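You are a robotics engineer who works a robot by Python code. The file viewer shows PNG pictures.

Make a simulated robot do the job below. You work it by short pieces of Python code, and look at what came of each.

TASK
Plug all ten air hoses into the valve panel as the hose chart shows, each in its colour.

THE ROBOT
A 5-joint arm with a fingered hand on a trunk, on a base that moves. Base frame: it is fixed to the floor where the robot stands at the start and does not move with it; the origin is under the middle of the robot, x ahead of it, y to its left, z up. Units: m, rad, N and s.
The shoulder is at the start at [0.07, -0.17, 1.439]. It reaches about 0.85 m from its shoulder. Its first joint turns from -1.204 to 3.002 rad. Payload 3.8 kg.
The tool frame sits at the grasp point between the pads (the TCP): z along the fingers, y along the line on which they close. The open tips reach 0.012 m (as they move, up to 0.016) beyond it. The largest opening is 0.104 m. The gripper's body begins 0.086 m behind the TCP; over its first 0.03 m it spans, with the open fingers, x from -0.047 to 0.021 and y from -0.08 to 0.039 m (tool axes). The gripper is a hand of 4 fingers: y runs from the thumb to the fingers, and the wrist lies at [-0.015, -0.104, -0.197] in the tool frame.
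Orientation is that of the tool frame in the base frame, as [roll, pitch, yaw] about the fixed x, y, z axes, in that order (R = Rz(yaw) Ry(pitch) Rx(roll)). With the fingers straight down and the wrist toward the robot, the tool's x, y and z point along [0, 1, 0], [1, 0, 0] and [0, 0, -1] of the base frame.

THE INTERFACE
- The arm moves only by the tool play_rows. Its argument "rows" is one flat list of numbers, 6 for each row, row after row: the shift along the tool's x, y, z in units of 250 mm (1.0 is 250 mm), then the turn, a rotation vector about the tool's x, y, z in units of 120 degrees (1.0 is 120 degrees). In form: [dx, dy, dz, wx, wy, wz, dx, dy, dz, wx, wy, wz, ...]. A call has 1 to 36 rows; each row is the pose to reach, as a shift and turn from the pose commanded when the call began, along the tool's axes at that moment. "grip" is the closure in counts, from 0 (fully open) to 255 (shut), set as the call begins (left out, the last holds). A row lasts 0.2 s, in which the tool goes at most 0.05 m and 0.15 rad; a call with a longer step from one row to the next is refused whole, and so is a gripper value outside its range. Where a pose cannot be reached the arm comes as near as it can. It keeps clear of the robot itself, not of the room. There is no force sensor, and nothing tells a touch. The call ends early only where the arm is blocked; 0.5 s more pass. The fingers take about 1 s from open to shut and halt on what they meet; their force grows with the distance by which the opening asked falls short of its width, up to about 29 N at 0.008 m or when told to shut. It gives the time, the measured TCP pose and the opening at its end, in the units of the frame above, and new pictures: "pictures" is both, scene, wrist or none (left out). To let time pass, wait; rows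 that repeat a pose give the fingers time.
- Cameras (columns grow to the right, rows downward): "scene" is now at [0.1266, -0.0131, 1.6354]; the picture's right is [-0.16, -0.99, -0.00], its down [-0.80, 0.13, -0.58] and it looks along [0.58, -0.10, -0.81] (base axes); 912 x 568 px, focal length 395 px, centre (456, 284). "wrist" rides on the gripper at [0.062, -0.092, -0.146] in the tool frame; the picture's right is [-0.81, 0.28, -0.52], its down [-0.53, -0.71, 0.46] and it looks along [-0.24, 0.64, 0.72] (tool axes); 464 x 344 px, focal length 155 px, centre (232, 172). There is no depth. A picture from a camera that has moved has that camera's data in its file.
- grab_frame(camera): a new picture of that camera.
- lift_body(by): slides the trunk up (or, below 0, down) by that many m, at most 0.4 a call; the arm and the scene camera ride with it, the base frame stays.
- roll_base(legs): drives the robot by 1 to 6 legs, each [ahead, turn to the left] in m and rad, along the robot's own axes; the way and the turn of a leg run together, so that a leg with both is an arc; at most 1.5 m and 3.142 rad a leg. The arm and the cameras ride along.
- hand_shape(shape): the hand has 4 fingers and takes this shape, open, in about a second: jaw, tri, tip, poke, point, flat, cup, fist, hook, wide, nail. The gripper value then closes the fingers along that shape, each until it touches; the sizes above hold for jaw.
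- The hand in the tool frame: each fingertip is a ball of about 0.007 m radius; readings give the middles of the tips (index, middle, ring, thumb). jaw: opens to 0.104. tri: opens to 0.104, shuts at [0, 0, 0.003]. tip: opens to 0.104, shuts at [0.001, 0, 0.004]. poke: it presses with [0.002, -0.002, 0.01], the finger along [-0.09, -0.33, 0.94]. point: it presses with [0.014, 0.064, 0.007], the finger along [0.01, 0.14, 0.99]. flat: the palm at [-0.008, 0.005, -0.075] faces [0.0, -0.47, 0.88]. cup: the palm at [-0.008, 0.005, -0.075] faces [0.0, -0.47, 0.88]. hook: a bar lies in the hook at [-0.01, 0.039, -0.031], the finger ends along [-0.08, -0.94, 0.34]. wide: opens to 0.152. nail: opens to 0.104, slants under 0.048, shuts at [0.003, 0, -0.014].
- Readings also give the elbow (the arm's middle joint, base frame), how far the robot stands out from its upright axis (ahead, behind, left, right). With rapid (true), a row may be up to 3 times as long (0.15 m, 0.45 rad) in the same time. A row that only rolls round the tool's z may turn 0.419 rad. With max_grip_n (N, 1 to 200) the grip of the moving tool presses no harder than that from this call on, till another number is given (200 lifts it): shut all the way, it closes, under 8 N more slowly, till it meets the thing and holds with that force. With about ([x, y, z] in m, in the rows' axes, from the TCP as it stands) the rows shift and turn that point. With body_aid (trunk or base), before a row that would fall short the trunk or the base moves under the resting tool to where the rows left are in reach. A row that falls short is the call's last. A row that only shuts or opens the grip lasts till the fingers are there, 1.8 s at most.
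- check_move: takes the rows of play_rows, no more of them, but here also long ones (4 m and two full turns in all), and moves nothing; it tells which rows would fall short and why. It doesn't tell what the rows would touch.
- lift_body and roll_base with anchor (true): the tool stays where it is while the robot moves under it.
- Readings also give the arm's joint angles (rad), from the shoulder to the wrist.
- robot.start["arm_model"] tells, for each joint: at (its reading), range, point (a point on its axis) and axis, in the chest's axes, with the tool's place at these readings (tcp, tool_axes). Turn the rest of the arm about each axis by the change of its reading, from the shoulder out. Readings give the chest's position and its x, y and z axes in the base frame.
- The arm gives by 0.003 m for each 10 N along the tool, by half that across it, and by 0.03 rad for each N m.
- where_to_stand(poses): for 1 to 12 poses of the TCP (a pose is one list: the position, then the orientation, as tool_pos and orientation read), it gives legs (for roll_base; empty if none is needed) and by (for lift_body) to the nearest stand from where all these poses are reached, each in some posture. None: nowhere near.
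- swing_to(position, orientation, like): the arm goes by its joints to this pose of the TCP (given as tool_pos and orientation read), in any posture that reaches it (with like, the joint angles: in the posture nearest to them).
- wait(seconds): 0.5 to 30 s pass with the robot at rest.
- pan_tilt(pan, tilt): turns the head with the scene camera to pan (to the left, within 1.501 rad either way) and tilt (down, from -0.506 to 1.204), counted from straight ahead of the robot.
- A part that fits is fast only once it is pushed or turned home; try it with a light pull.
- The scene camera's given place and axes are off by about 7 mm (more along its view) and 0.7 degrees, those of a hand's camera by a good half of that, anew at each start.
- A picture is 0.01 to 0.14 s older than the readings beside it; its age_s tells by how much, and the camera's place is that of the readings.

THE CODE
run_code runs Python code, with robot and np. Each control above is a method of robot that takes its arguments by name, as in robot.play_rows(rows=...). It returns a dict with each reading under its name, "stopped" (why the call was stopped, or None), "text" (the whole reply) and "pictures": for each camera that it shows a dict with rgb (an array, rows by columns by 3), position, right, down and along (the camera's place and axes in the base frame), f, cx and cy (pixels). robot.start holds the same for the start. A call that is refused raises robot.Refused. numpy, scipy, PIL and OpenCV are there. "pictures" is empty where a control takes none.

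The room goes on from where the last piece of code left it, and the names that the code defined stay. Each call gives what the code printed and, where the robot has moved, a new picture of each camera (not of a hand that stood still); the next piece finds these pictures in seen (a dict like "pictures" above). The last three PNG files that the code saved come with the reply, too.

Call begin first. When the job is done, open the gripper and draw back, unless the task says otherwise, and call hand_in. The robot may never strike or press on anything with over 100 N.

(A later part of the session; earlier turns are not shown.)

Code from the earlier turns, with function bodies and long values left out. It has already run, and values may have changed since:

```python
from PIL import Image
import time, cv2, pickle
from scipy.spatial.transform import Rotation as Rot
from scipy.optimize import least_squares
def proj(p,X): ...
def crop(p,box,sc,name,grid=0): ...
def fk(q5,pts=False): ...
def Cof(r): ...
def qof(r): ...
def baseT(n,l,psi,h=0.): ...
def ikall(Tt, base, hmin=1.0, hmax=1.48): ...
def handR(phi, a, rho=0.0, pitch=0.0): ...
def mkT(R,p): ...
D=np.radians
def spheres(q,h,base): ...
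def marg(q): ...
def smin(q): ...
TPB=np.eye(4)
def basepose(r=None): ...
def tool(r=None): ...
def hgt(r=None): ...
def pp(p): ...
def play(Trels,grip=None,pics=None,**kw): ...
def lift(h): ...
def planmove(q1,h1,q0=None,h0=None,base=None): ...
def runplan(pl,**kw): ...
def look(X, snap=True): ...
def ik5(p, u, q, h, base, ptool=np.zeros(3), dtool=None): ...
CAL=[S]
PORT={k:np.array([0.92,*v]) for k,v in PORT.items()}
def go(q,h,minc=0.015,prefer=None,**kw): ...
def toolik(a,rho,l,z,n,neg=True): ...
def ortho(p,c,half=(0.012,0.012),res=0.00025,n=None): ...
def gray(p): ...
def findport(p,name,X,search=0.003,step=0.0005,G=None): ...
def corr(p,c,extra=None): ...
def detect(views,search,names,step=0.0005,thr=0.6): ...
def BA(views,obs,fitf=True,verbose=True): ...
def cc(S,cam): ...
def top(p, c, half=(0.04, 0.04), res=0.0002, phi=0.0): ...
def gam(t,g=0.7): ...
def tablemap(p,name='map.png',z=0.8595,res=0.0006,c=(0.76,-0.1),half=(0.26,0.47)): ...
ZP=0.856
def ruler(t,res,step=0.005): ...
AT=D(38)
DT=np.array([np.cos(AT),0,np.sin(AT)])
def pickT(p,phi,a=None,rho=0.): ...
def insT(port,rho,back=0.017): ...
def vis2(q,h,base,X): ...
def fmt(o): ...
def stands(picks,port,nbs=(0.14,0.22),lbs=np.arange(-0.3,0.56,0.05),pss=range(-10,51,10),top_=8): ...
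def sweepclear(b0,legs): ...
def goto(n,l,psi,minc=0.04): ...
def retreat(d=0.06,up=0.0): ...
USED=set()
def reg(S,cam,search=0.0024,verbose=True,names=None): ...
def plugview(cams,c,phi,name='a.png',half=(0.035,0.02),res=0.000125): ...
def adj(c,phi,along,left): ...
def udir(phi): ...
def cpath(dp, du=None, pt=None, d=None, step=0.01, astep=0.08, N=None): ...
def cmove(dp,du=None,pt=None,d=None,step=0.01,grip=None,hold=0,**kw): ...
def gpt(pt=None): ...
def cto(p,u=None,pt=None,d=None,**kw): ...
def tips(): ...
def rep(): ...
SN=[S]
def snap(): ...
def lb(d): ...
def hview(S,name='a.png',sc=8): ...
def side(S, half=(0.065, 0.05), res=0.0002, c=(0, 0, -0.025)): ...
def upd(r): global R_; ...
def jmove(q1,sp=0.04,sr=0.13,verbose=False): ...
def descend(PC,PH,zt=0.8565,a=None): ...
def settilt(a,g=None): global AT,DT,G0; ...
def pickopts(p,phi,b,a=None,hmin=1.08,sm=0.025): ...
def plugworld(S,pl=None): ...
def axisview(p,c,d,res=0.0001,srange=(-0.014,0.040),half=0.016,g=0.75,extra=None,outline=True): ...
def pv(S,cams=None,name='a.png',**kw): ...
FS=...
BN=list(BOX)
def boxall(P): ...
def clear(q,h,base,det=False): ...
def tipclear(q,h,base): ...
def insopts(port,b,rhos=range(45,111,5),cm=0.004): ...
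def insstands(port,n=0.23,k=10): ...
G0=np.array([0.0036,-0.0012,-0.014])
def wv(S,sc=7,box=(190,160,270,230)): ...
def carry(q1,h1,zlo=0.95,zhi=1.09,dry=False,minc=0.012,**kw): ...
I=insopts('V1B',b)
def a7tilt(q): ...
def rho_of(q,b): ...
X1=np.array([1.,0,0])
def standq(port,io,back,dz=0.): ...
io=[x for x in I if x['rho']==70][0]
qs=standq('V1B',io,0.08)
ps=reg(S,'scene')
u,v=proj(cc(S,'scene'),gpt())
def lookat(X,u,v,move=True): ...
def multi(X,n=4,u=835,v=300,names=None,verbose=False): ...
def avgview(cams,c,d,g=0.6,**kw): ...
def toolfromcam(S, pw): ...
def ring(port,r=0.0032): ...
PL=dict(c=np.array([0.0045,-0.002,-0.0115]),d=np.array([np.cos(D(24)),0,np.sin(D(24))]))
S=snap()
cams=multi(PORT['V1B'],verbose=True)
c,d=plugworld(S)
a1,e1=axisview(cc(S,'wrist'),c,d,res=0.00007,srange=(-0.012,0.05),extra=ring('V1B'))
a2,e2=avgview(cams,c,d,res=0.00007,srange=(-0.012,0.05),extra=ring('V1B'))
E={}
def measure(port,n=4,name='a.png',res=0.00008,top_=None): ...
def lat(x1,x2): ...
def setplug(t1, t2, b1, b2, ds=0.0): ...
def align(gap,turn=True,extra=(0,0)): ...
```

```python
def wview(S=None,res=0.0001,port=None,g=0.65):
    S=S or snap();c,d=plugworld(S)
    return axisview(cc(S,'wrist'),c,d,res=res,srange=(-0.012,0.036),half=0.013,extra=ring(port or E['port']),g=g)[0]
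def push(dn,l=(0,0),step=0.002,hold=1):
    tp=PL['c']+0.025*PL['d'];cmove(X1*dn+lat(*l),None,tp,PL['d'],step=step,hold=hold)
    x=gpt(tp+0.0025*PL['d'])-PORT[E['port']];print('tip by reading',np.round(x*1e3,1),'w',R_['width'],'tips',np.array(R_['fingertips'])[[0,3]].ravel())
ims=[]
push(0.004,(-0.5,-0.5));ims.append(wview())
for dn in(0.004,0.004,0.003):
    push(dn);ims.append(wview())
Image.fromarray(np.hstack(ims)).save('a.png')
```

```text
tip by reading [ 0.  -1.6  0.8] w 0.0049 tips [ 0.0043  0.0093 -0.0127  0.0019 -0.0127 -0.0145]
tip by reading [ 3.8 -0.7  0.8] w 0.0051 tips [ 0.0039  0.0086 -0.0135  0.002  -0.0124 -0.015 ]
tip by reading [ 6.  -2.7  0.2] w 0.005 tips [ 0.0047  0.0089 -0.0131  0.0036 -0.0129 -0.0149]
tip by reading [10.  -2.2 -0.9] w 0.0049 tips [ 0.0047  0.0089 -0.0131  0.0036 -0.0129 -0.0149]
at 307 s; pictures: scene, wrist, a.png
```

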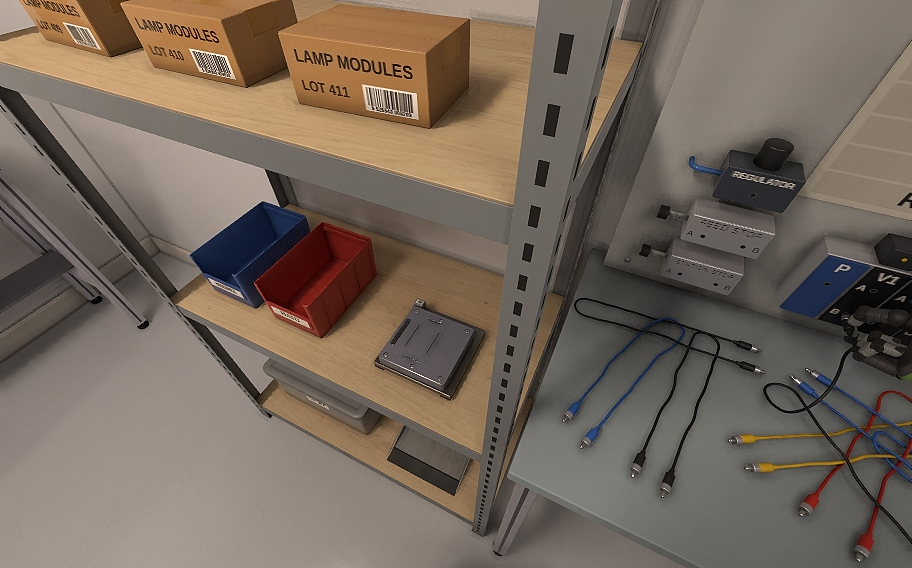

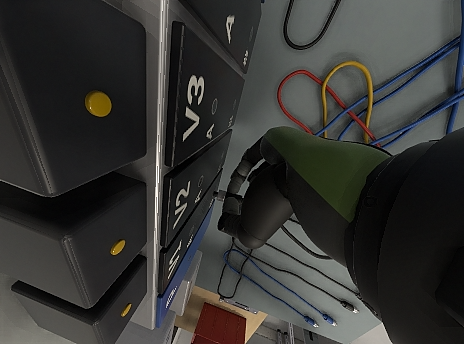

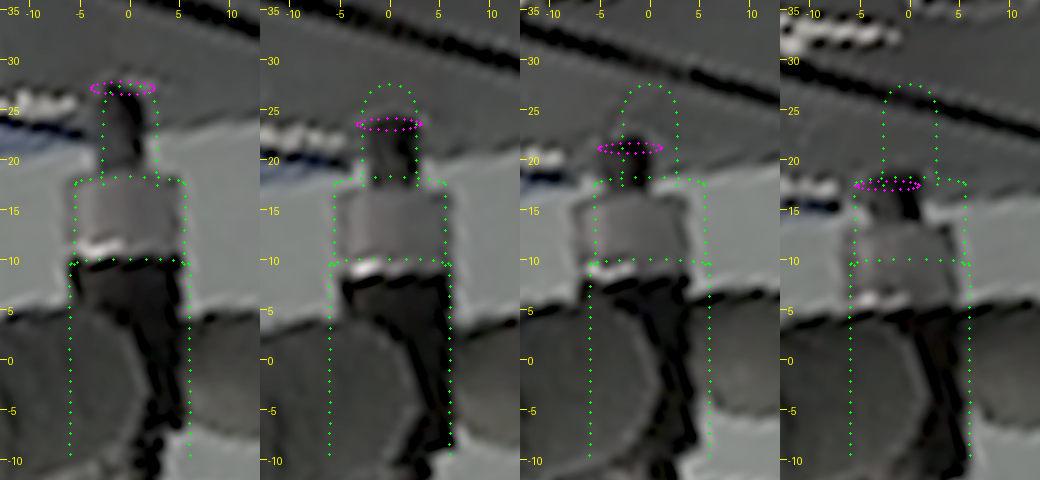

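```python
def portview(port,n=4,name='a.png',res=0.00008,S=None):
    # views along the port's own axis; outline = a plug that is fully home
    S=S or snap();pw=reg(S,'wrist',verbose=False);cams=multi(PORT[port],n);c=PORT[port]-[0.0175,0,0]
    a1,e1=axisview(pw,c,X1,res=res,srange=(-0.025,0.026),half=0.016,extra=ring(port),g=0.6);a2,e2=avgview(cams,c,X1,res=res,srange=(-0.025,0.026),half=0.016,extra=ring(port))
    E.update(e1=e1,e2=e2,d=X1.copy(),port=port)
    im=np.hstack([a1,a2])
    if name: Image.fromarray(im).save(name)
    return im
portview('V1B');print(E['e1'],E['e2'],clear(qof(R_),hgt(),basepose(),True))
```

```text
[ 0.     -0.8018 -0.5976] [ 0.     -0.7933  0.6088] (0.0159, 'sol', 0)
at 311 s; pictures: scene, wrist, a.png
```

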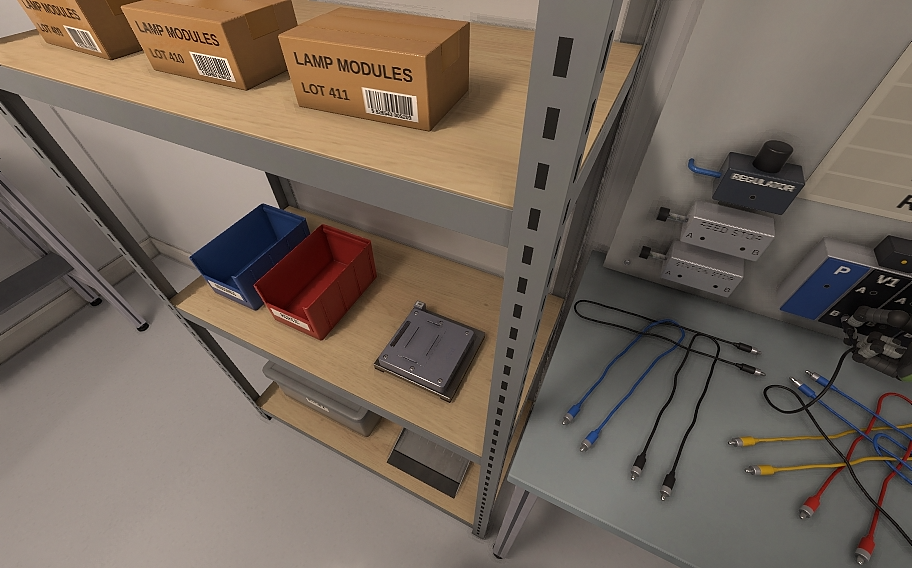

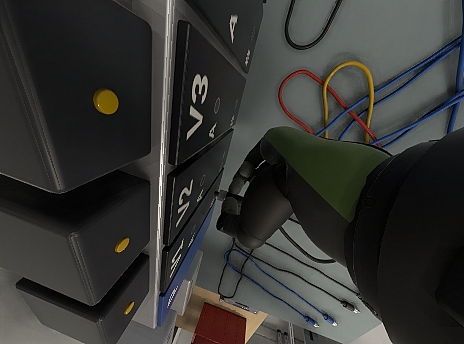

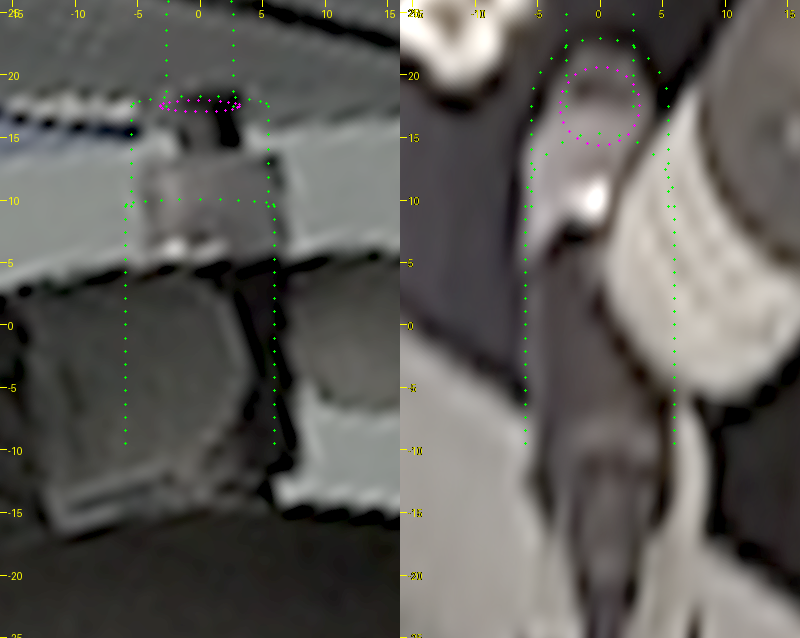

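```python
def hv(port=None,res=0.0001):
    port=port or E['port'];S=snap();pw=reg(S,'wrist',verbose=False)
    return axisview(pw,PORT[port]-[0.0175,0,0],X1,res=res,srange=(-0.02,0.024),half=0.014,extra=ring(port),g=0.6)[0]
ims=[]
push(0,(-1.5,0));ims.append(hv())
play([np.eye(4)]*4,grip=255,max_grip_n=20);rep();ims.append(hv())
for dn in(0.002,0.002,0.002):
    push(dn);ims.append(hv())
Image.fromarray(np.hstack(ims)).save('a.png')
```

```text
tip by reading [11.1 -0.4  1.9] w 0.0052 tips [ 0.0045  0.009  -0.0126  0.0039 -0.013  -0.0153]
G [ 0.8972 -0.0363  0.9456] phi 5.6 pitch -1.3 ytilt -67.1 h 1.215 w 0.0044 tips [ 0.0037  0.0089 -0.0133  0.0039 -0.0123 -0.0146] tipz [0.9361 0.9561]
tip by reading [11.2 -0.8  2. ] w 0.0043 tips [ 0.0037  0.0089 -0.0133  0.0039 -0.0123 -0.0146]
tip by reading [11.  -0.4  1.4] w 0.0043 tips [ 0.0037  0.0089 -0.0133  0.0029 -0.0116 -0.0152]
tip by reading [13.2 -1.3  1.1] w 0.0039 tips [ 0.0037  0.0089 -0.0133  0.0029 -0.0116 -0.0152]
at 314 s; pictures: scene, wrist, a.png
```

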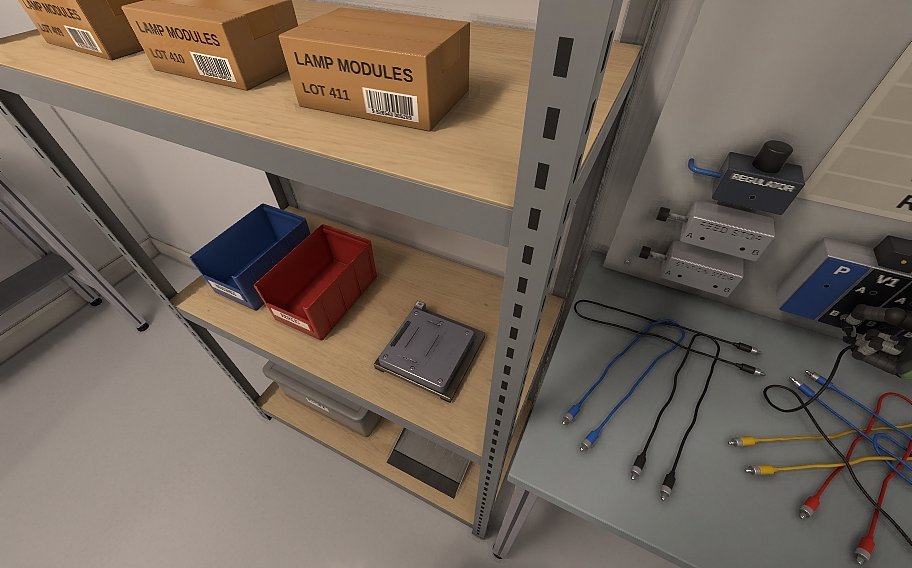

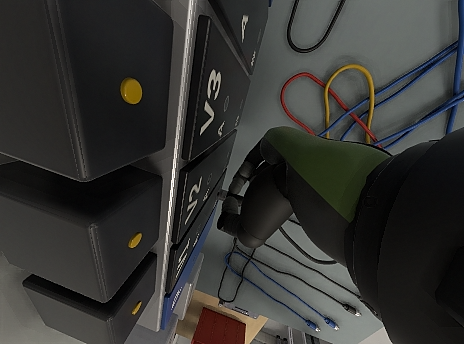

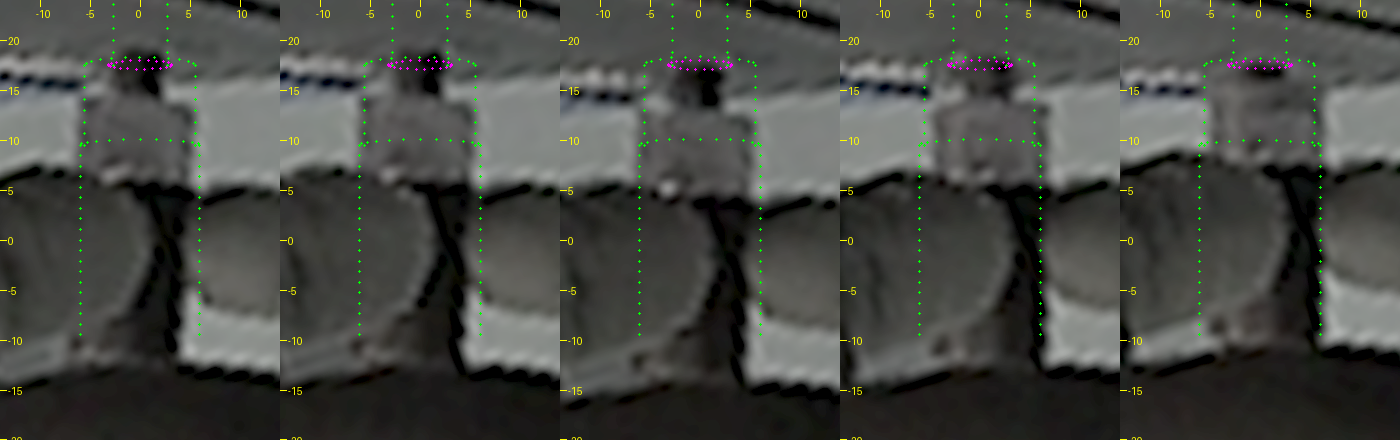

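```python
ims=[]
for dn in(0.002,0.0015,0.0015):
    push(dn);ims.append(hv())
Image.fromarray(np.hstack(ims)).save('a.png')
```

```text
tip by reading [15.5 -0.6  1.4] w 0.0039 tips [ 0.0037  0.0089 -0.0133  0.0029 -0.0116 -0.0152]
tip by reading [15.6 -0.9  1.7] w 0.0039 tips [ 0.0037  0.0089 -0.0133  0.0029 -0.0116 -0.0152]
tip by reading [15.6 -0.8  1.6] w 0.0039 tips [ 0.0037  0.0089 -0.0133  0.0029 -0.0116 -0.0152]
at 316 s; pictures: scene, wrist, a.png
```

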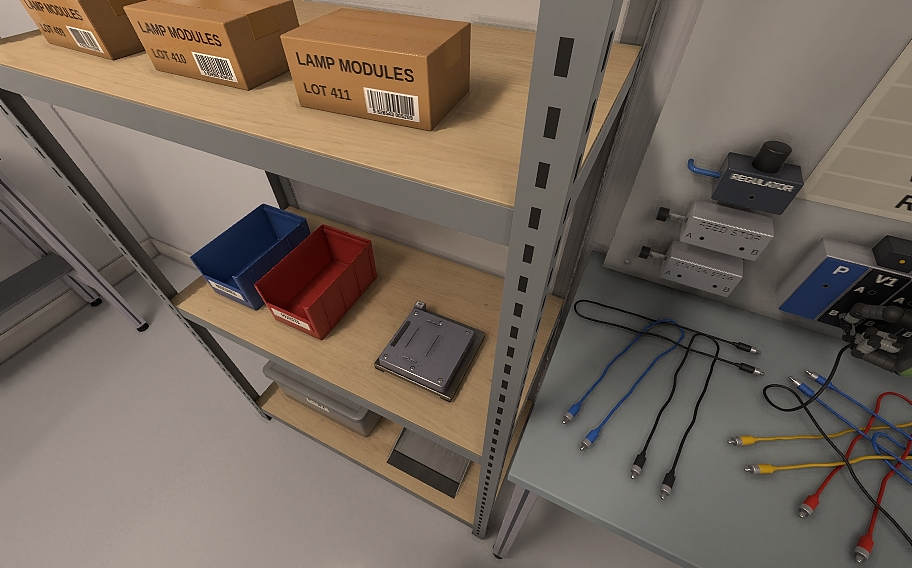

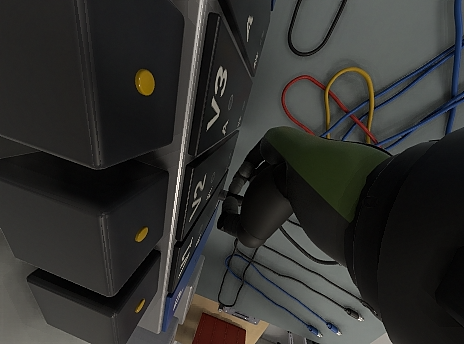

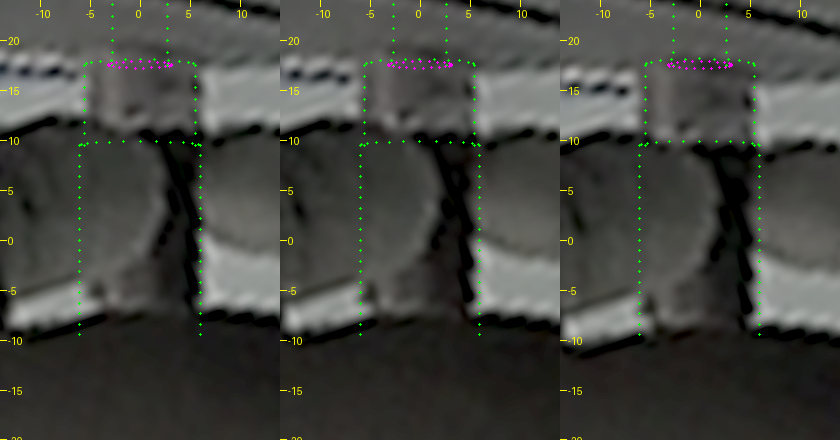

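```python
ims=[]
push(-0.006);ims.append(hv())
play([np.eye(4)]*4,grip=255,max_grip_n=6);push(-0.002);ims.append(hv())
def eup():
    T=tool();v=T[:3,:3]@np.array([np.sin(AT),0,-np.cos(AT)]);v[0]=0;return v/np.linalg.norm(v)
def release():
    play([np.eye(4)],grip=205);cmove(-0.018*X1+0.008*eup(),step=0.005);cmove(-0.015*X1+0.022*eup(),step=0.008)
release();rep()
USED.add('V1B')
ims.append(hv());a=portview('V1B',name=None,res=0.000116)
H=max(i.shape[0] for i in ims+[a]);Image.fromarray(np.hstack([np.pad(i,((0,H-i.shape[0]),(0,0),(0,0))) for i in ims+[a]])).save('a.png')
look([0.8,-0.1,0.9])
```

```text
tip by reading [14.7 -1.1  1.2] w 0.003 tips [ 0.0045  0.0094 -0.013   0.0041 -0.0109 -0.0138]
tip by reading [15.5 -0.3  1.4] w 0.0051 tips [ 0.003   0.0092 -0.0122  0.0023 -0.012  -0.0145]
G [ 0.8666 -0.0629  0.9552] phi 5.6 pitch -1.2 ytilt -76.9 h 1.216 w 0.0208 tips [ 0.0027  0.0177 -0.0134  0.0017 -0.0184 -0.0149] tipz [0.9366 0.9719]
at 329 s; pictures: scene, wrist, a.png
```

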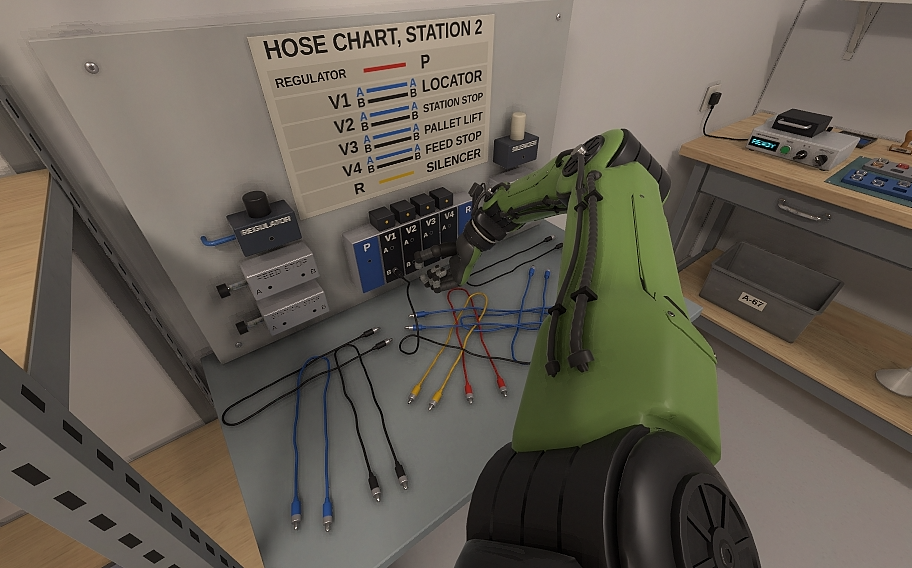

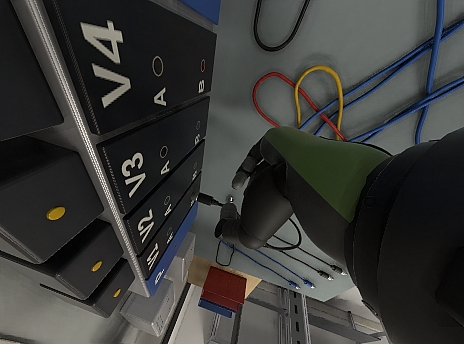

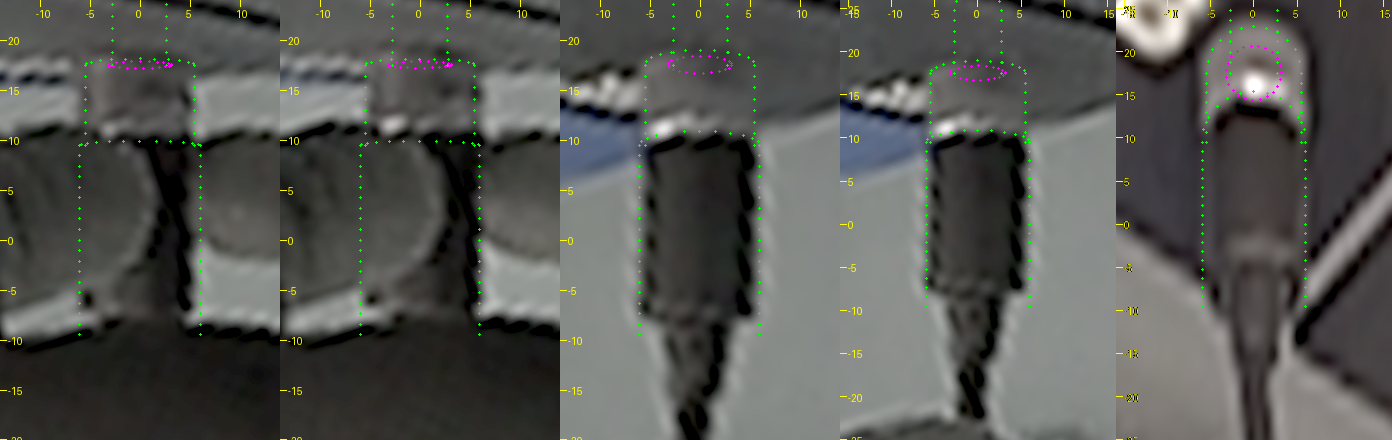

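```python
def plugd(P):
    # distance of points to the rigid part of the plugs that are in
    if not USED: return np.full(len(P),1.)
    C=np.array([PORT[k] for k in USED]);d=P[None]-C[:,None];ax=np.clip(d[...,0],-0.03,0);d[...,0]-=ax
    return np.linalg.norm(d,axis=-1).min(0)-0.006
def clear(q,h,base,det=False):
    S=spheres(q,h,base);d=np.vstack([boxall(S[:,:3]),plugd(S[:,:3])])-S[:,3];i,j=np.unravel_index(d.argmin(),d.shape)
    return (round(float(d[i,j]),4),(BN+['plug'])[i],int(j)) if det else float(d[i,j])
def fingerclear(T):
    P=FS[:,:3]@T[:3,:3].T+T[:3,3];return float((plugd(P)-FS[:,3]).min())
def tipclear(q,h,base):
    T=baseT(*base,h)@fk(q);P=np.vstack([FS[:,:3],G0+0.028*DT])@T[:3,:3].T+T[:3,3]
    return float((np.vstack([boxall(P),plugd(P)])-np.r_[FS[:,3],0.003]).min())
PL0=dict(c=np.array([0.0036,-0.0025,-0.0110]),d=np.array([np.cos(D(24)),0,np.sin(D(24))]))
def insT(port,rho,back=0.0145,pl=None):
    pl=pl or PL0;R=handR(0,np.arctan2(pl['d'][2],pl['d'][0]),rho);return mkT(R,PORT[port]-[back,0,0]-R@pl['c'])
def insopts(port,b,rhos=range(50,101,5),cm=0.003,pl=None):
    out=[]
    for rho in rhos:
        Tt=insT(port,D(rho),pl=pl)
        for q,h in ikall(Tt,b,1.08,1.45):
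            if q[4]<0 and q[1]>1.2 and marg(q)>0.07 and smin(q)>0.055:
                c=clear(q,h,b)
                if c>cm:
                    q2,e=ik5(PORT[port]-[0.05,0,0],X1,q,h,b,(pl or PL0)['c'],(pl or PL0)['d'])
                    if e<1e-4: out.append(dict(rho=rho,q=q,h=h,c=c,fc=min(fingerclear(Tt),0.05),vis=vis2(q2,h,b,PORT[port]-[0.025,0,0]),m=marg(q),s=smin(q)))
    return out
def isc(o): return min(o['vis'],8)/8+min(o['m'],.25)/.25+o['s']*10+min(o['c'],0.012)/0.012+min(o['fc'],0.008)/0.004
def stands(picks,port,nbs=(0.16,0.22),lbs=None,pss=range(0,51,10),top_=5,a=None):
    res=[];cur=basepose()
    if lbs is None: lbs=PORT[port][1]+np.arange(0.1,0.46,0.05) if port else np.arange(-0.4,0.56,0.05)
    for b in [cur]+[(cur[0],cur[1],D(ps)) for ps in pss]+[(nb,lb,D(ps)) for nb in nbs for lb in lbs for ps in pss]:
        P=[pickopts(np.array(p[0],float),D(p[1]),b,D(p[2]) if len(p)>2 else None) for p in picks]
        if not all(P): continue
        I=insopts(port,b,range(60,96,5)) if port else [dict(vis=8,m=.3,s=.1,c=1,fc=1)]
        if not I: continue
        P=[x[0] for x in P];o=max(I,key=isc)
        sc=isc(o)+min([x['m'] for x in P]+[.25])/.25+10*min([x['s'] for x in P]+[.08])+3*b[0]+(0.25 if b[:2]==cur[:2] else 0)
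        res.append((sc,b,P,o))
    res.sort(key=lambda r:-r[0])
    for sc,b,P,o in res[:top_]: print('%.2f n %.2f l %.2f psi %.0f |'%(sc,b[0],b[1],np.degrees(b[2])),' | '.join(fmt(x) for x in P),'||',fmt(o) if port else '')
    return res
cmove([-0.02,0,0.03]);lift(1.36)
QP=np.array([-0.55,1.25,1.75,-0.2,1.2]);print(clear(QP,1.42,basepose(),True),(baseT(*basepose(),1.42)@fk(QP))[:3,3])
print(go(QP,1.42));look([0.75,0.0,0.86]);S=snap();ps=reg(S,'scene',verbose=False);tablemap(ps,z=ZP,res=0.0008)
t=time.time();res=stands([((0.59,0.15,ZP+.002),172)],'V2B');print(time.time()-t)
```

```text
(0.106, 'sol', 5) [0.8125 0.0358 1.0235]
NOTE: ["out of reach, approached as far as the arm can: row 3 (row 3: the arm can't take that pose from this posture; short by 0.005 m and 0.07 rad)"]
jmove off: at [-0.62   1.421  1.484  0.29   0.052] wanted [-0.55  1.25  1.75 -0.2   1.2 ] dh 0.000
True
8.24 n 0.22 l 0.17 psi 30 | q=[-0.87  2.08  2.15  0.39  1.66] h=1.158 c=0.036 m=0.282 s=0.106 || rho=80 q=[-0.83  1.72  1.2   0.75 -1.94] h=1.233 c=0.01 fc=0.035 vis=8.647 m=0.326 s=0.093
8.23 n 0.22 l 0.07 psi 40 | q=[-0.73  2.09  2.26  0.24  1.88] h=1.118 c=0.036 m=0.251 s=0.084 || rho=80 q=[-0.85  1.55  1.34  0.49 -1.98] h=1.301 c=0.01 fc=0.035 vis=6.922 m=0.306 s=0.105
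8.05 n 0.16 l 0.07 psi 40 | q=[-0.67  2.12  2.07  0.47  1.94] h=1.095 c=0.036 m=0.444 s=0.082 || rho=80 q=[-0.81  1.7   1.18  0.66 -1.82] h=1.232 c=0.01 fc=0.035 vis=8.413 m=0.346 s=0.091
8.04 n 0.22 l 0.22 psi 20 | q=[-0.73  2.24  2.14  0.58  1.72] h=1.098 c=0.036 m=0.33 s=0.071 || rho=65 q=[-0.94  2.06  1.22  0.67 -1.88] h=1.206 c=0.014 fc=0.033 vis=10.312 m=0.211 s=0.083
8.01 n 0.22 l 0.02 psi 50 | q=[-0.82  1.94  2.22  0.13  1.84] h=1.161 c=0.036 m=0.288 s=0.102 || rho=80 q=[-0.85  1.35  1.29  0.43 -2.05] h=1.356 c=0.01 fc=0.035 vis=4.792 m=0.305 s=0.109
0.8436117172241211
at 342 s; pictures: scene, wrist, map.png
```

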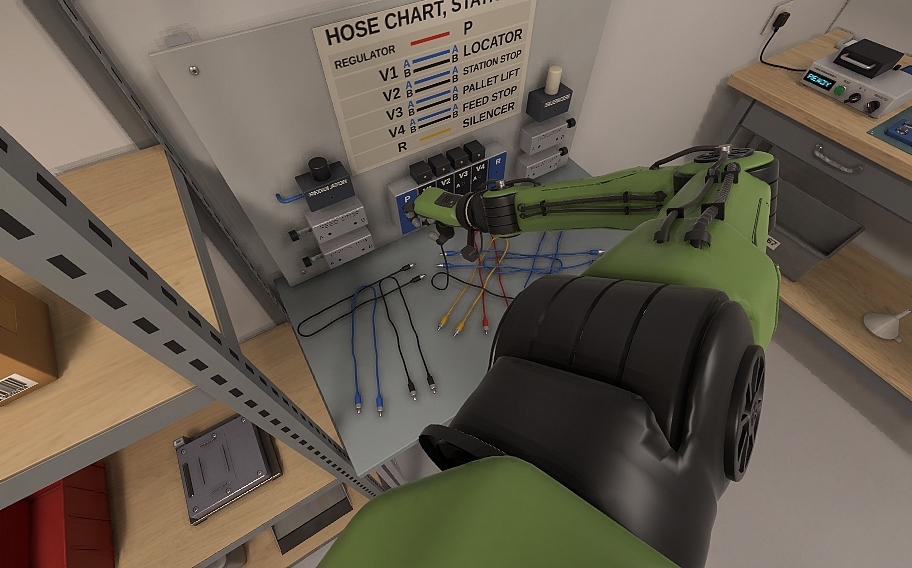

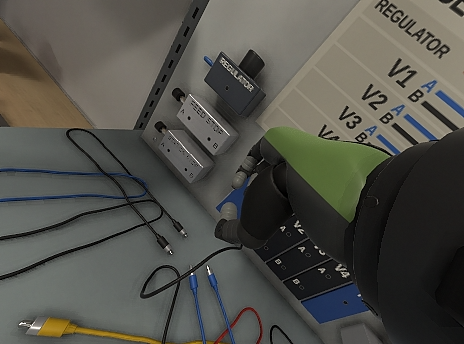

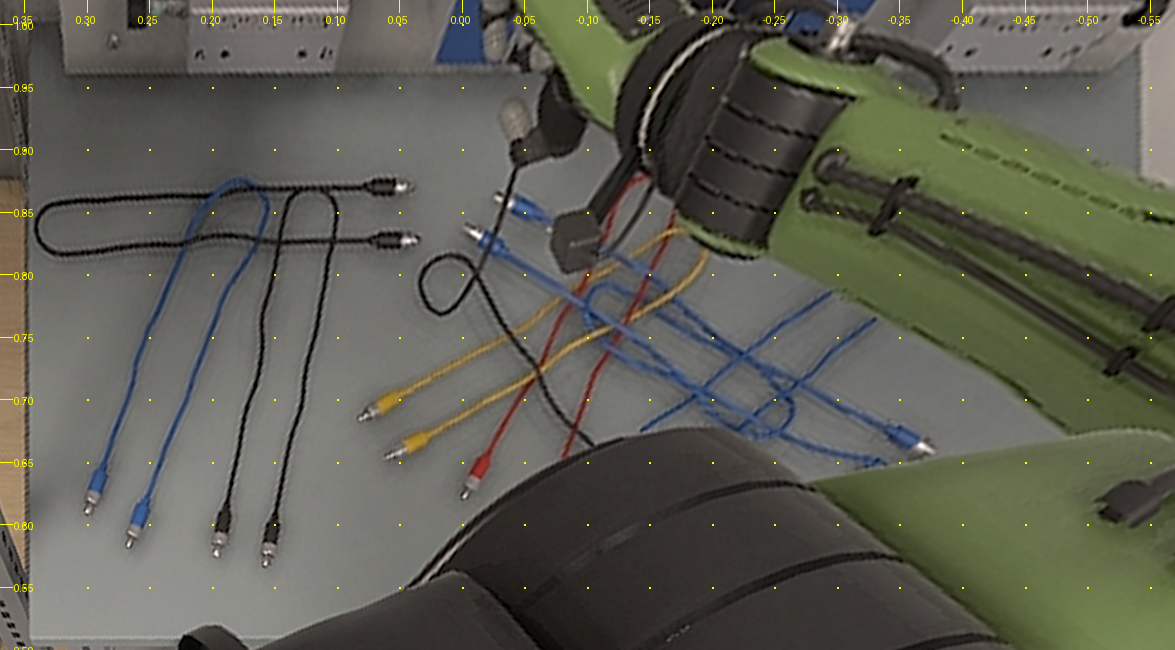

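```python
def park():
    # hand high and near the body, for driving
    q=np.array([-0.7,1.3,2.1,-0.3,1.4]);
    if gpt()[2]<0.97: lift(min(1.48,hgt()+0.99-gpt()[2]))
    return go(q,1.42)
print(park());rep()
goto(0.22,0.18,28)
def locate(c,phi,name='a.png',u=700,v=300,wrist=True):
    X=np.array([c[0],c[1],ZP]);lookat(X,u,v);S=snap();cams=[reg(S,'scene',verbose=False)]+([cc(S,'wrist')] if wrist else [])
    return plugview(cams,X,phi,name,half=(0.035,0.025))
PC=np.array([0.595,0.152,ZP]);PH=173
locate(PC,PH,u=456,v=420);
```

```text
True
G [0.6989 0.1475 1.049 ] phi 111.5 pitch -16.2 ytilt 16.0 h 1.419 w 0.0208 tips [ 0.0027  0.0177 -0.0134  0.0017 -0.0184 -0.0149] tipz [1.0534 1.0446]
t=354 base n 0.225 l 0.185 psi 32.6 h 1.419 q [-0.7    1.304  2.108 -0.305  1.407] tcp [0.7342 0.136  1.0355] w 0.0208 out [0.451, 0.272, 0.309, 0.572]
at 355 s; pictures: scene, wrist, a.png
```

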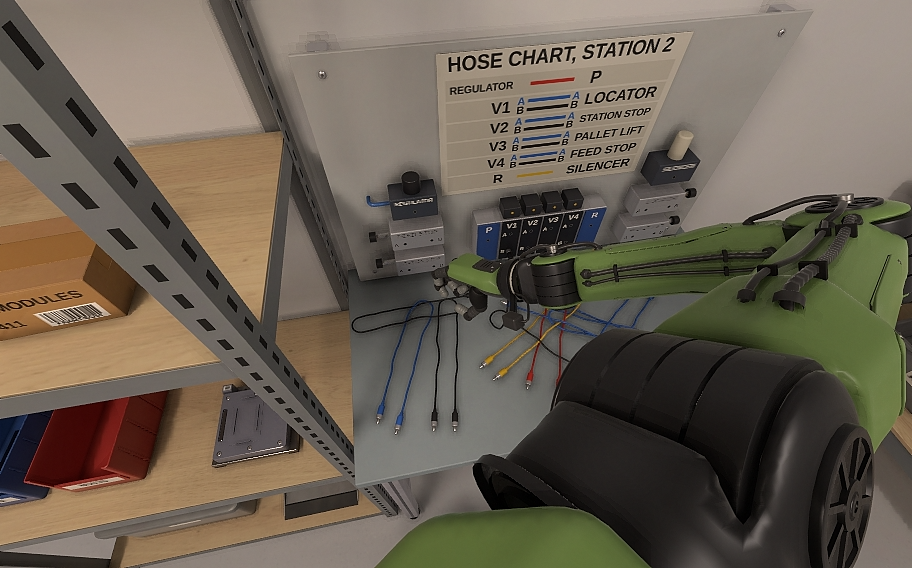

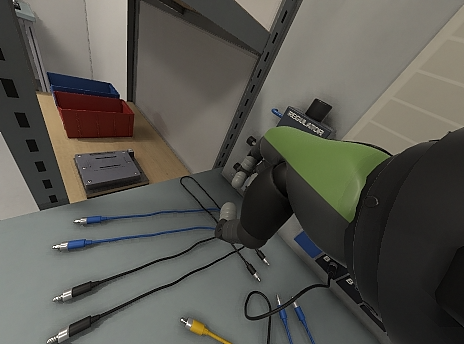

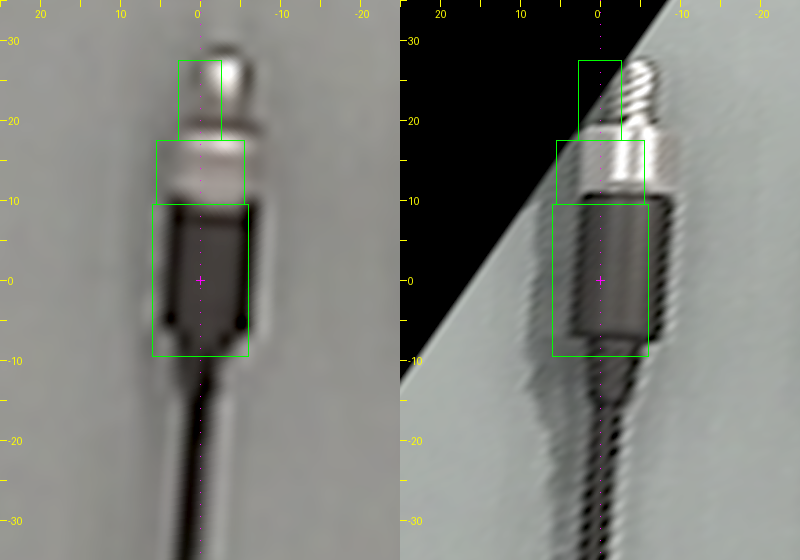

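```python
def hover(PC,PH,a=30,dz=0.045,grip=210,k=0):
    settilt(a);oo=pickopts(PC+[0,0,0.002],D(PH),basepose());assert oo,'no pick posture';o=oo[k];print(fmt(o))
    if abs(R_['width']-0.018)>0.004: play([np.eye(4)],grip=grip)
    ok=carry(o['q'],o['h']+dz+0.04,zlo=0.935,zhi=1.15)
    assert ok and np.abs(qof(R_)-o['q']).max()<0.05
    lift(o['h']+dz)
def descend(PC,PH,zt=0.856):
    lb(0.872-gpt()[2]);e=PC-gpt();T=tool();z1=gpt()[2]
    cmove([e[0],e[1],0],udir(PH)-T[:3,:3]@DT)
    z=(gpt()[2]+z1+0.872)/3;lb(zt-z);rep()
def grasp(PC,PH,F=20):
    global PL
    descend(PC,PH);i0=wv(snap(),5)
    play([np.eye(4)],grip=255,max_grip_n=5);rep()
    cmove([0,0,0.012],step=0.004);i1=wv(snap(),5)
    play([np.eye(4)]*3,grip=255,max_grip_n=F);lb(0.02);rep();i2=wv(snap(),5)
    PL={k:v.copy() for k,v in PL0.items()}
    Image.fromarray(np.hstack([i0,i1,i2])).save('a.png')
PC=adj(PC,PH,0.5,-1.7);PH=169.5
hover(PC,PH);grasp(PC,PH)
upd(robot.wait(seconds=3));rep();pv(snap(),name='b.png');
```

```text
q=[-0.97  1.96  2.1   0.35  1.58] h=1.198 c=0.036 m=0.184 s=0.118
G [0.5934 0.1531 0.8575] phi 169.5 pitch -0.1 ytilt 2.4 h 1.196 w 0.0211 tips [ 0.0033  0.0176 -0.0142  0.0044 -0.018  -0.0161] tipz [0.8583 0.859 ]
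G [0.5934 0.1526 0.8563] phi 169.6 pitch -0.2 ytilt 2.5 h 1.196 w 0.0088 tips [ 0.0041  0.0107 -0.0135  0.004  -0.0129 -0.0153] tipz [0.8566 0.8571]
G [0.5932 0.1502 0.8883] phi 169.6 pitch -0.0 ytilt 16.6 h 1.215 w 0.0059 tips [ 0.0032  0.0093 -0.0126  0.0041 -0.0119 -0.0149] tipz [0.8899 0.8862]
G [0.5933 0.1505 0.8885] phi 169.6 pitch -0.0 ytilt 16.6 h 1.215 w 0.0056 tips [ 0.0026  0.0087 -0.0133  0.0051 -0.012  -0.0147] tipz [0.8903 0.8867]
at 370 s; pictures: scene, wrist, a.png, b.png
```

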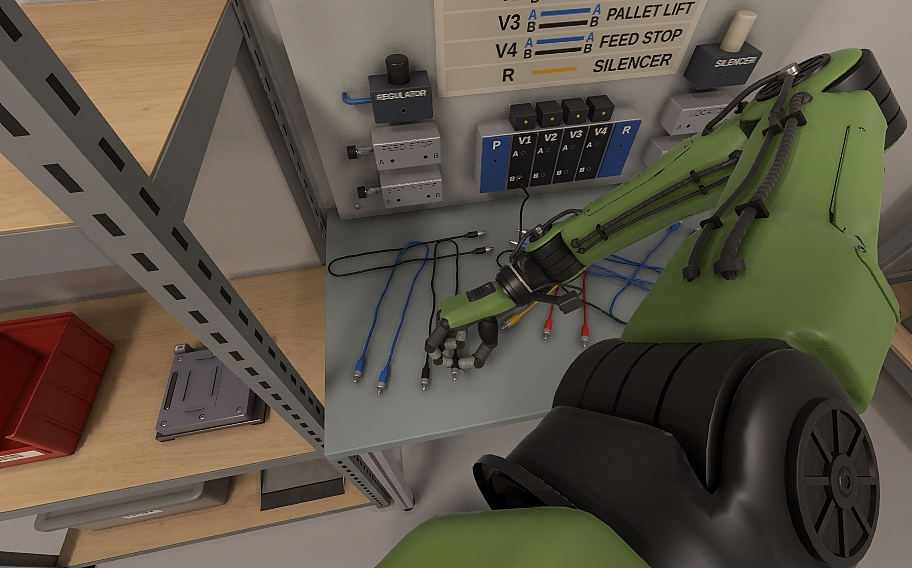

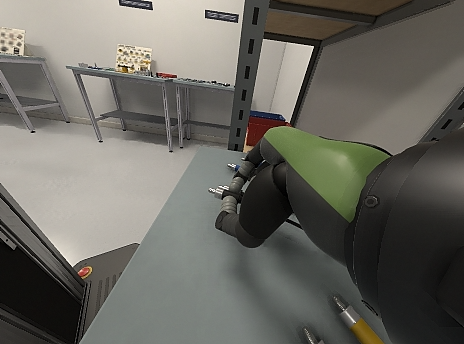

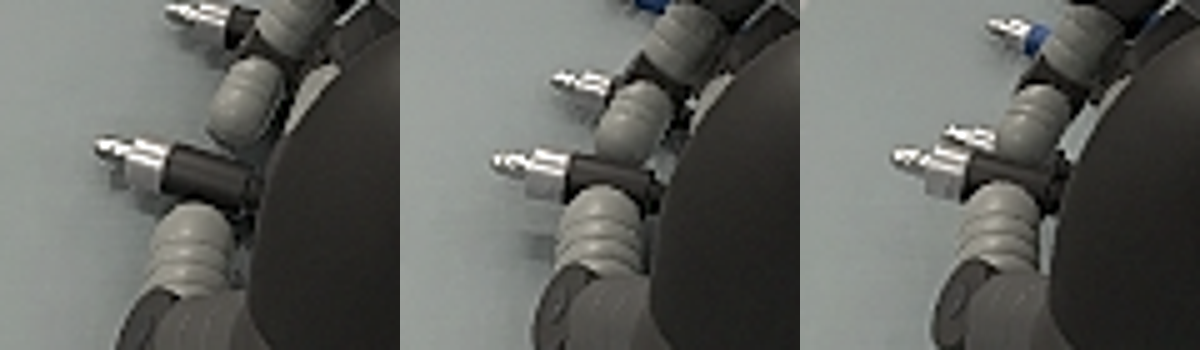

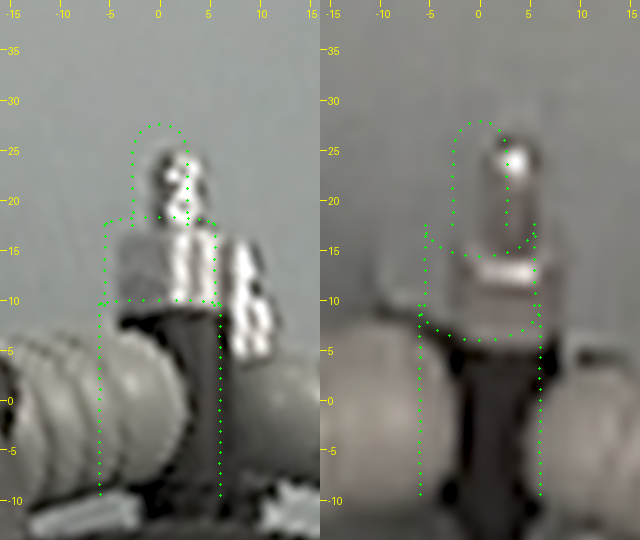

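```python
def viaq(n,l,z=1.03,q7s=(1.7,-1.9)):
    b=basepose();best=None
    for q2 in np.arange(1.3,2.35,0.1):
        for q4 in np.arange(1.0,2.3,0.1):
            q=np.array([-1.05,q2,q4,0,0.]);q6=min(np.arange(-1.2,1.2,0.1),key=lambda x:a7tilt(np.array([-1.05,q2,q4,x,0])));q[3]=q6
            G=np.array([((baseT(*b,0)@fk(np.r_[q[:4],x]))@np.r_[G0,1])[:3] for x in np.linspace(*q7s,4)]);h=min(1.47,z-G[:,2].mean())
            sc=np.linalg.norm(G[:,:2].mean(0)-[n,l])+0.003*a7tilt(q)+abs(G[:,2].mean()+h-z)
            if best is None or sc<best[0]:
                if all(min(clear(np.r_[q[:4],x],h,b),tipclear(np.r_[q[:4],x],h,b))>0.04 for x in np.linspace(*q7s,7)): best=(sc,q,h,G.mean(0)+[0,0,h])
    print('via',np.round(best[1],2),'h %.2f'%best[2],best[3],'tilt %.0f'%a7tilt(best[1]));return best[1],best[2]
def rollto(n,l,q7=-1.9,z=1.03):
    q,h=viaq(n,l,z,(qof(R_)[4],q7));q[4]=qof(R_)[4]
    if gpt()[2]<0.94: lift(min(1.484,hgt()+0.95-gpt()[2]))
    assert carry(q,h,zlo=0.92,zhi=1.12,sp=0.03,sr=0.11)
    q[4]=q7;assert jmove(q,sp=0.03,sr=0.13)
def toport(port,rho=None,gap=0.015,n=3,zlo=0.93):
    global IO
    I=insopts(port,basepose());IO=max(I,key=isc) if rho is None else min(I,key=lambda o:abs(o['rho']-rho));print(fmt(IO))
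    try: qs=standq(port,IO,0.07,0.015)
    except AssertionError: qs=standq(port,IO,0.06,0.0)
    assert carry(qs,IO['h'],zlo=zlo,zhi=max(1.13,PORT[port][2]+0.12),sp=0.03,sr=0.11,minc=0.008)
    cto(PORT[port]-[0.0275+gap,0,0],X1,PL['c'],PL['d'],step=0.008)
    return measure(port,n)
PL['c']=PL['c']+[-0.001,0.002,-0.0005]
rollto(0.72,0.05)
toport('V2B');
```

```text
via [-1.05  1.8   2.1  -0.4   0.  ] h 1.44 [0.7247 0.061  1.03  ] tilt 29
rho=80 q=[-0.85  1.63  1.13  0.79 -1.99] h=1.258 c=0.01 fc=0.035 vis=7.439 m=0.302 s=0.094
NOTE: ["out of reach, approached as far as the arm can: row 8 (row 8: the arm can't take that pose from this posture; short by 0.03 m and 0.105 rad)"]
jmove off: at [-0.695  1.412  1.258  0.845 -1.972] wanted [-0.5922  1.294   1.0139  1.2018 -1.9955] dh 0.000
tip gap 13.8 mm; port at x1 -2.1 x2 1.0; dir [ 1.     -0.0001 -0.0032] e [-0.5167 -0.8562] [-0.8415  0.5403] reg shift [-0.3 -0.6 -0. ] w 0.0031
at 395 s; pictures: scene, wrist, a.png
```

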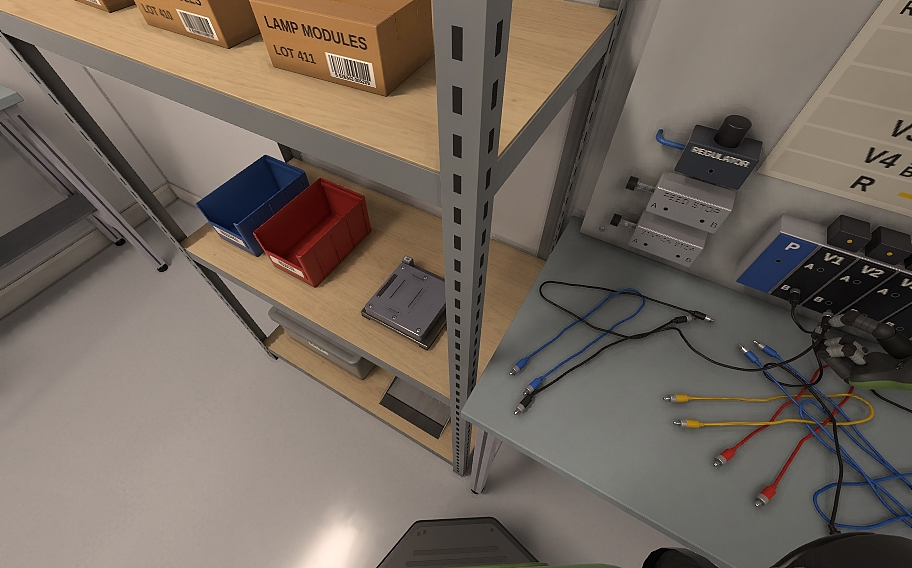

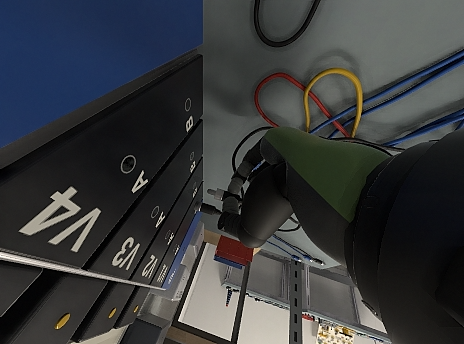

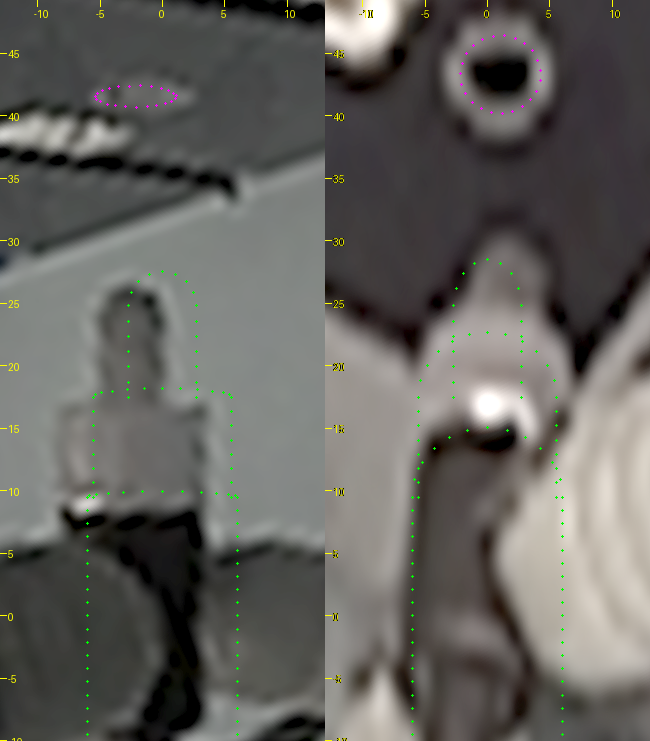

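```python
setplug(-2.5,1.5,-2.3,0.3,-1.2);align(0.004,extra=(0.3,0));measure('V2B',3);print(clear(qof(R_),hgt(),basepose(),True))
```

```text
plug in hand [ 0.001  -0.0024 -0.0108] a 21.4 b -2.3
move [11.   0.  -0.9]
tip gap 6.6 mm; port at x1 1.5 x2 0.4; dir [ 1.      0.0018 -0.0011] e [-0.6153 -0.7883] [-0.8406  0.5416] reg shift [-1.3  0.3 -0.2] w 0.0031
(0.0095, 'valve', 0)
at 399 s; pictures: scene, wrist, a.png
```

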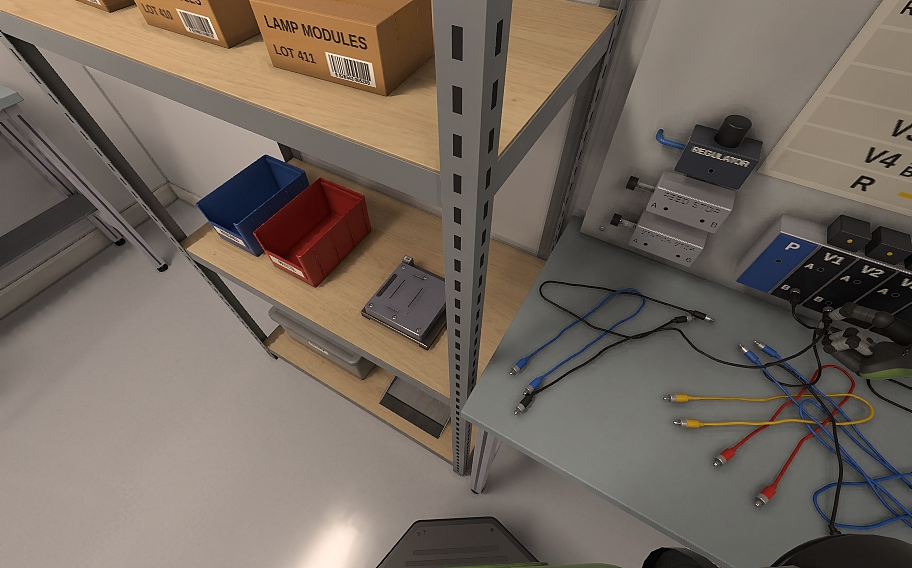

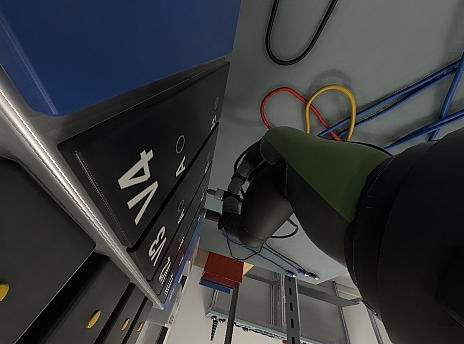

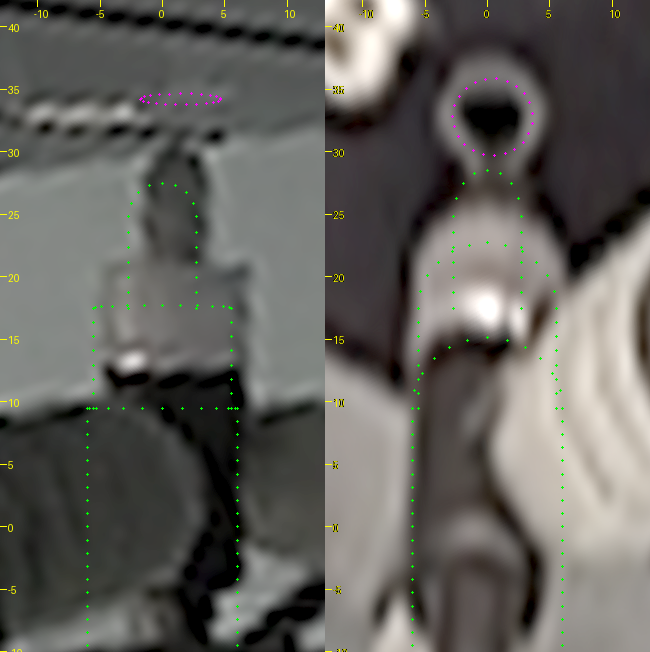

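```python
def camT(p): return mkT(np.c_[p['right'],p['down'],p['along']],p['position'])
Ms=[np.linalg.inv(S['T'])@camT(cc(S,'wrist')) for S in SN+CAL]
P_=np.array([M[:3,3] for M in Ms]);Rm=Rot.from_matrix(np.array([M[:3,:3] for M in Ms]));print(len(Ms),P_.mean(0),P_.std(0),(Rm.mean().inv()*Rm).as_rotvec().std(0))
MW=mkT(Rm.mean().as_matrix(),P_.mean(0))
def toolfromcam(S,pw): return camT(pw)@np.linalg.inv(MW)
def wview(S=None,res=0.0001,port=None,g=0.65):
    S=S or snap();pw=cc(S,'wrist');T=toolfromcam(S,pw);c=T[:3,:3]@PL['c']+T[:3,3];d=T[:3,:3]@PL['d']
    return axisview(pw,c,d,res=res,srange=(-0.012,0.036),half=0.013,extra=ring(port or E['port']),g=g)[0]
rel,qs=cpath(X1*0.018,None,PL['c'],PL['d'],step=0.003)
print([(round(rho_of(q,basepose())),clear(q,hgt(),basepose(),True)) for q in qs])
```

```text
58 [ 0.0588 -0.0888 -0.1437] [0.0007 0.0009 0.0009] [0.0012 0.0016 0.0012]
[(82, (0.0101, 'valve', 0)), (80, (0.0106, 'sol', 0)), (79, (0.0071, 'sol', 0)), (78, (0.0038, 'sol', 0)), (77, (0.0009, 'sol', 0)), (76, (-0.0014, 'sol', 0))]
at 399 s; pictures: none, as the robot has not moved
```

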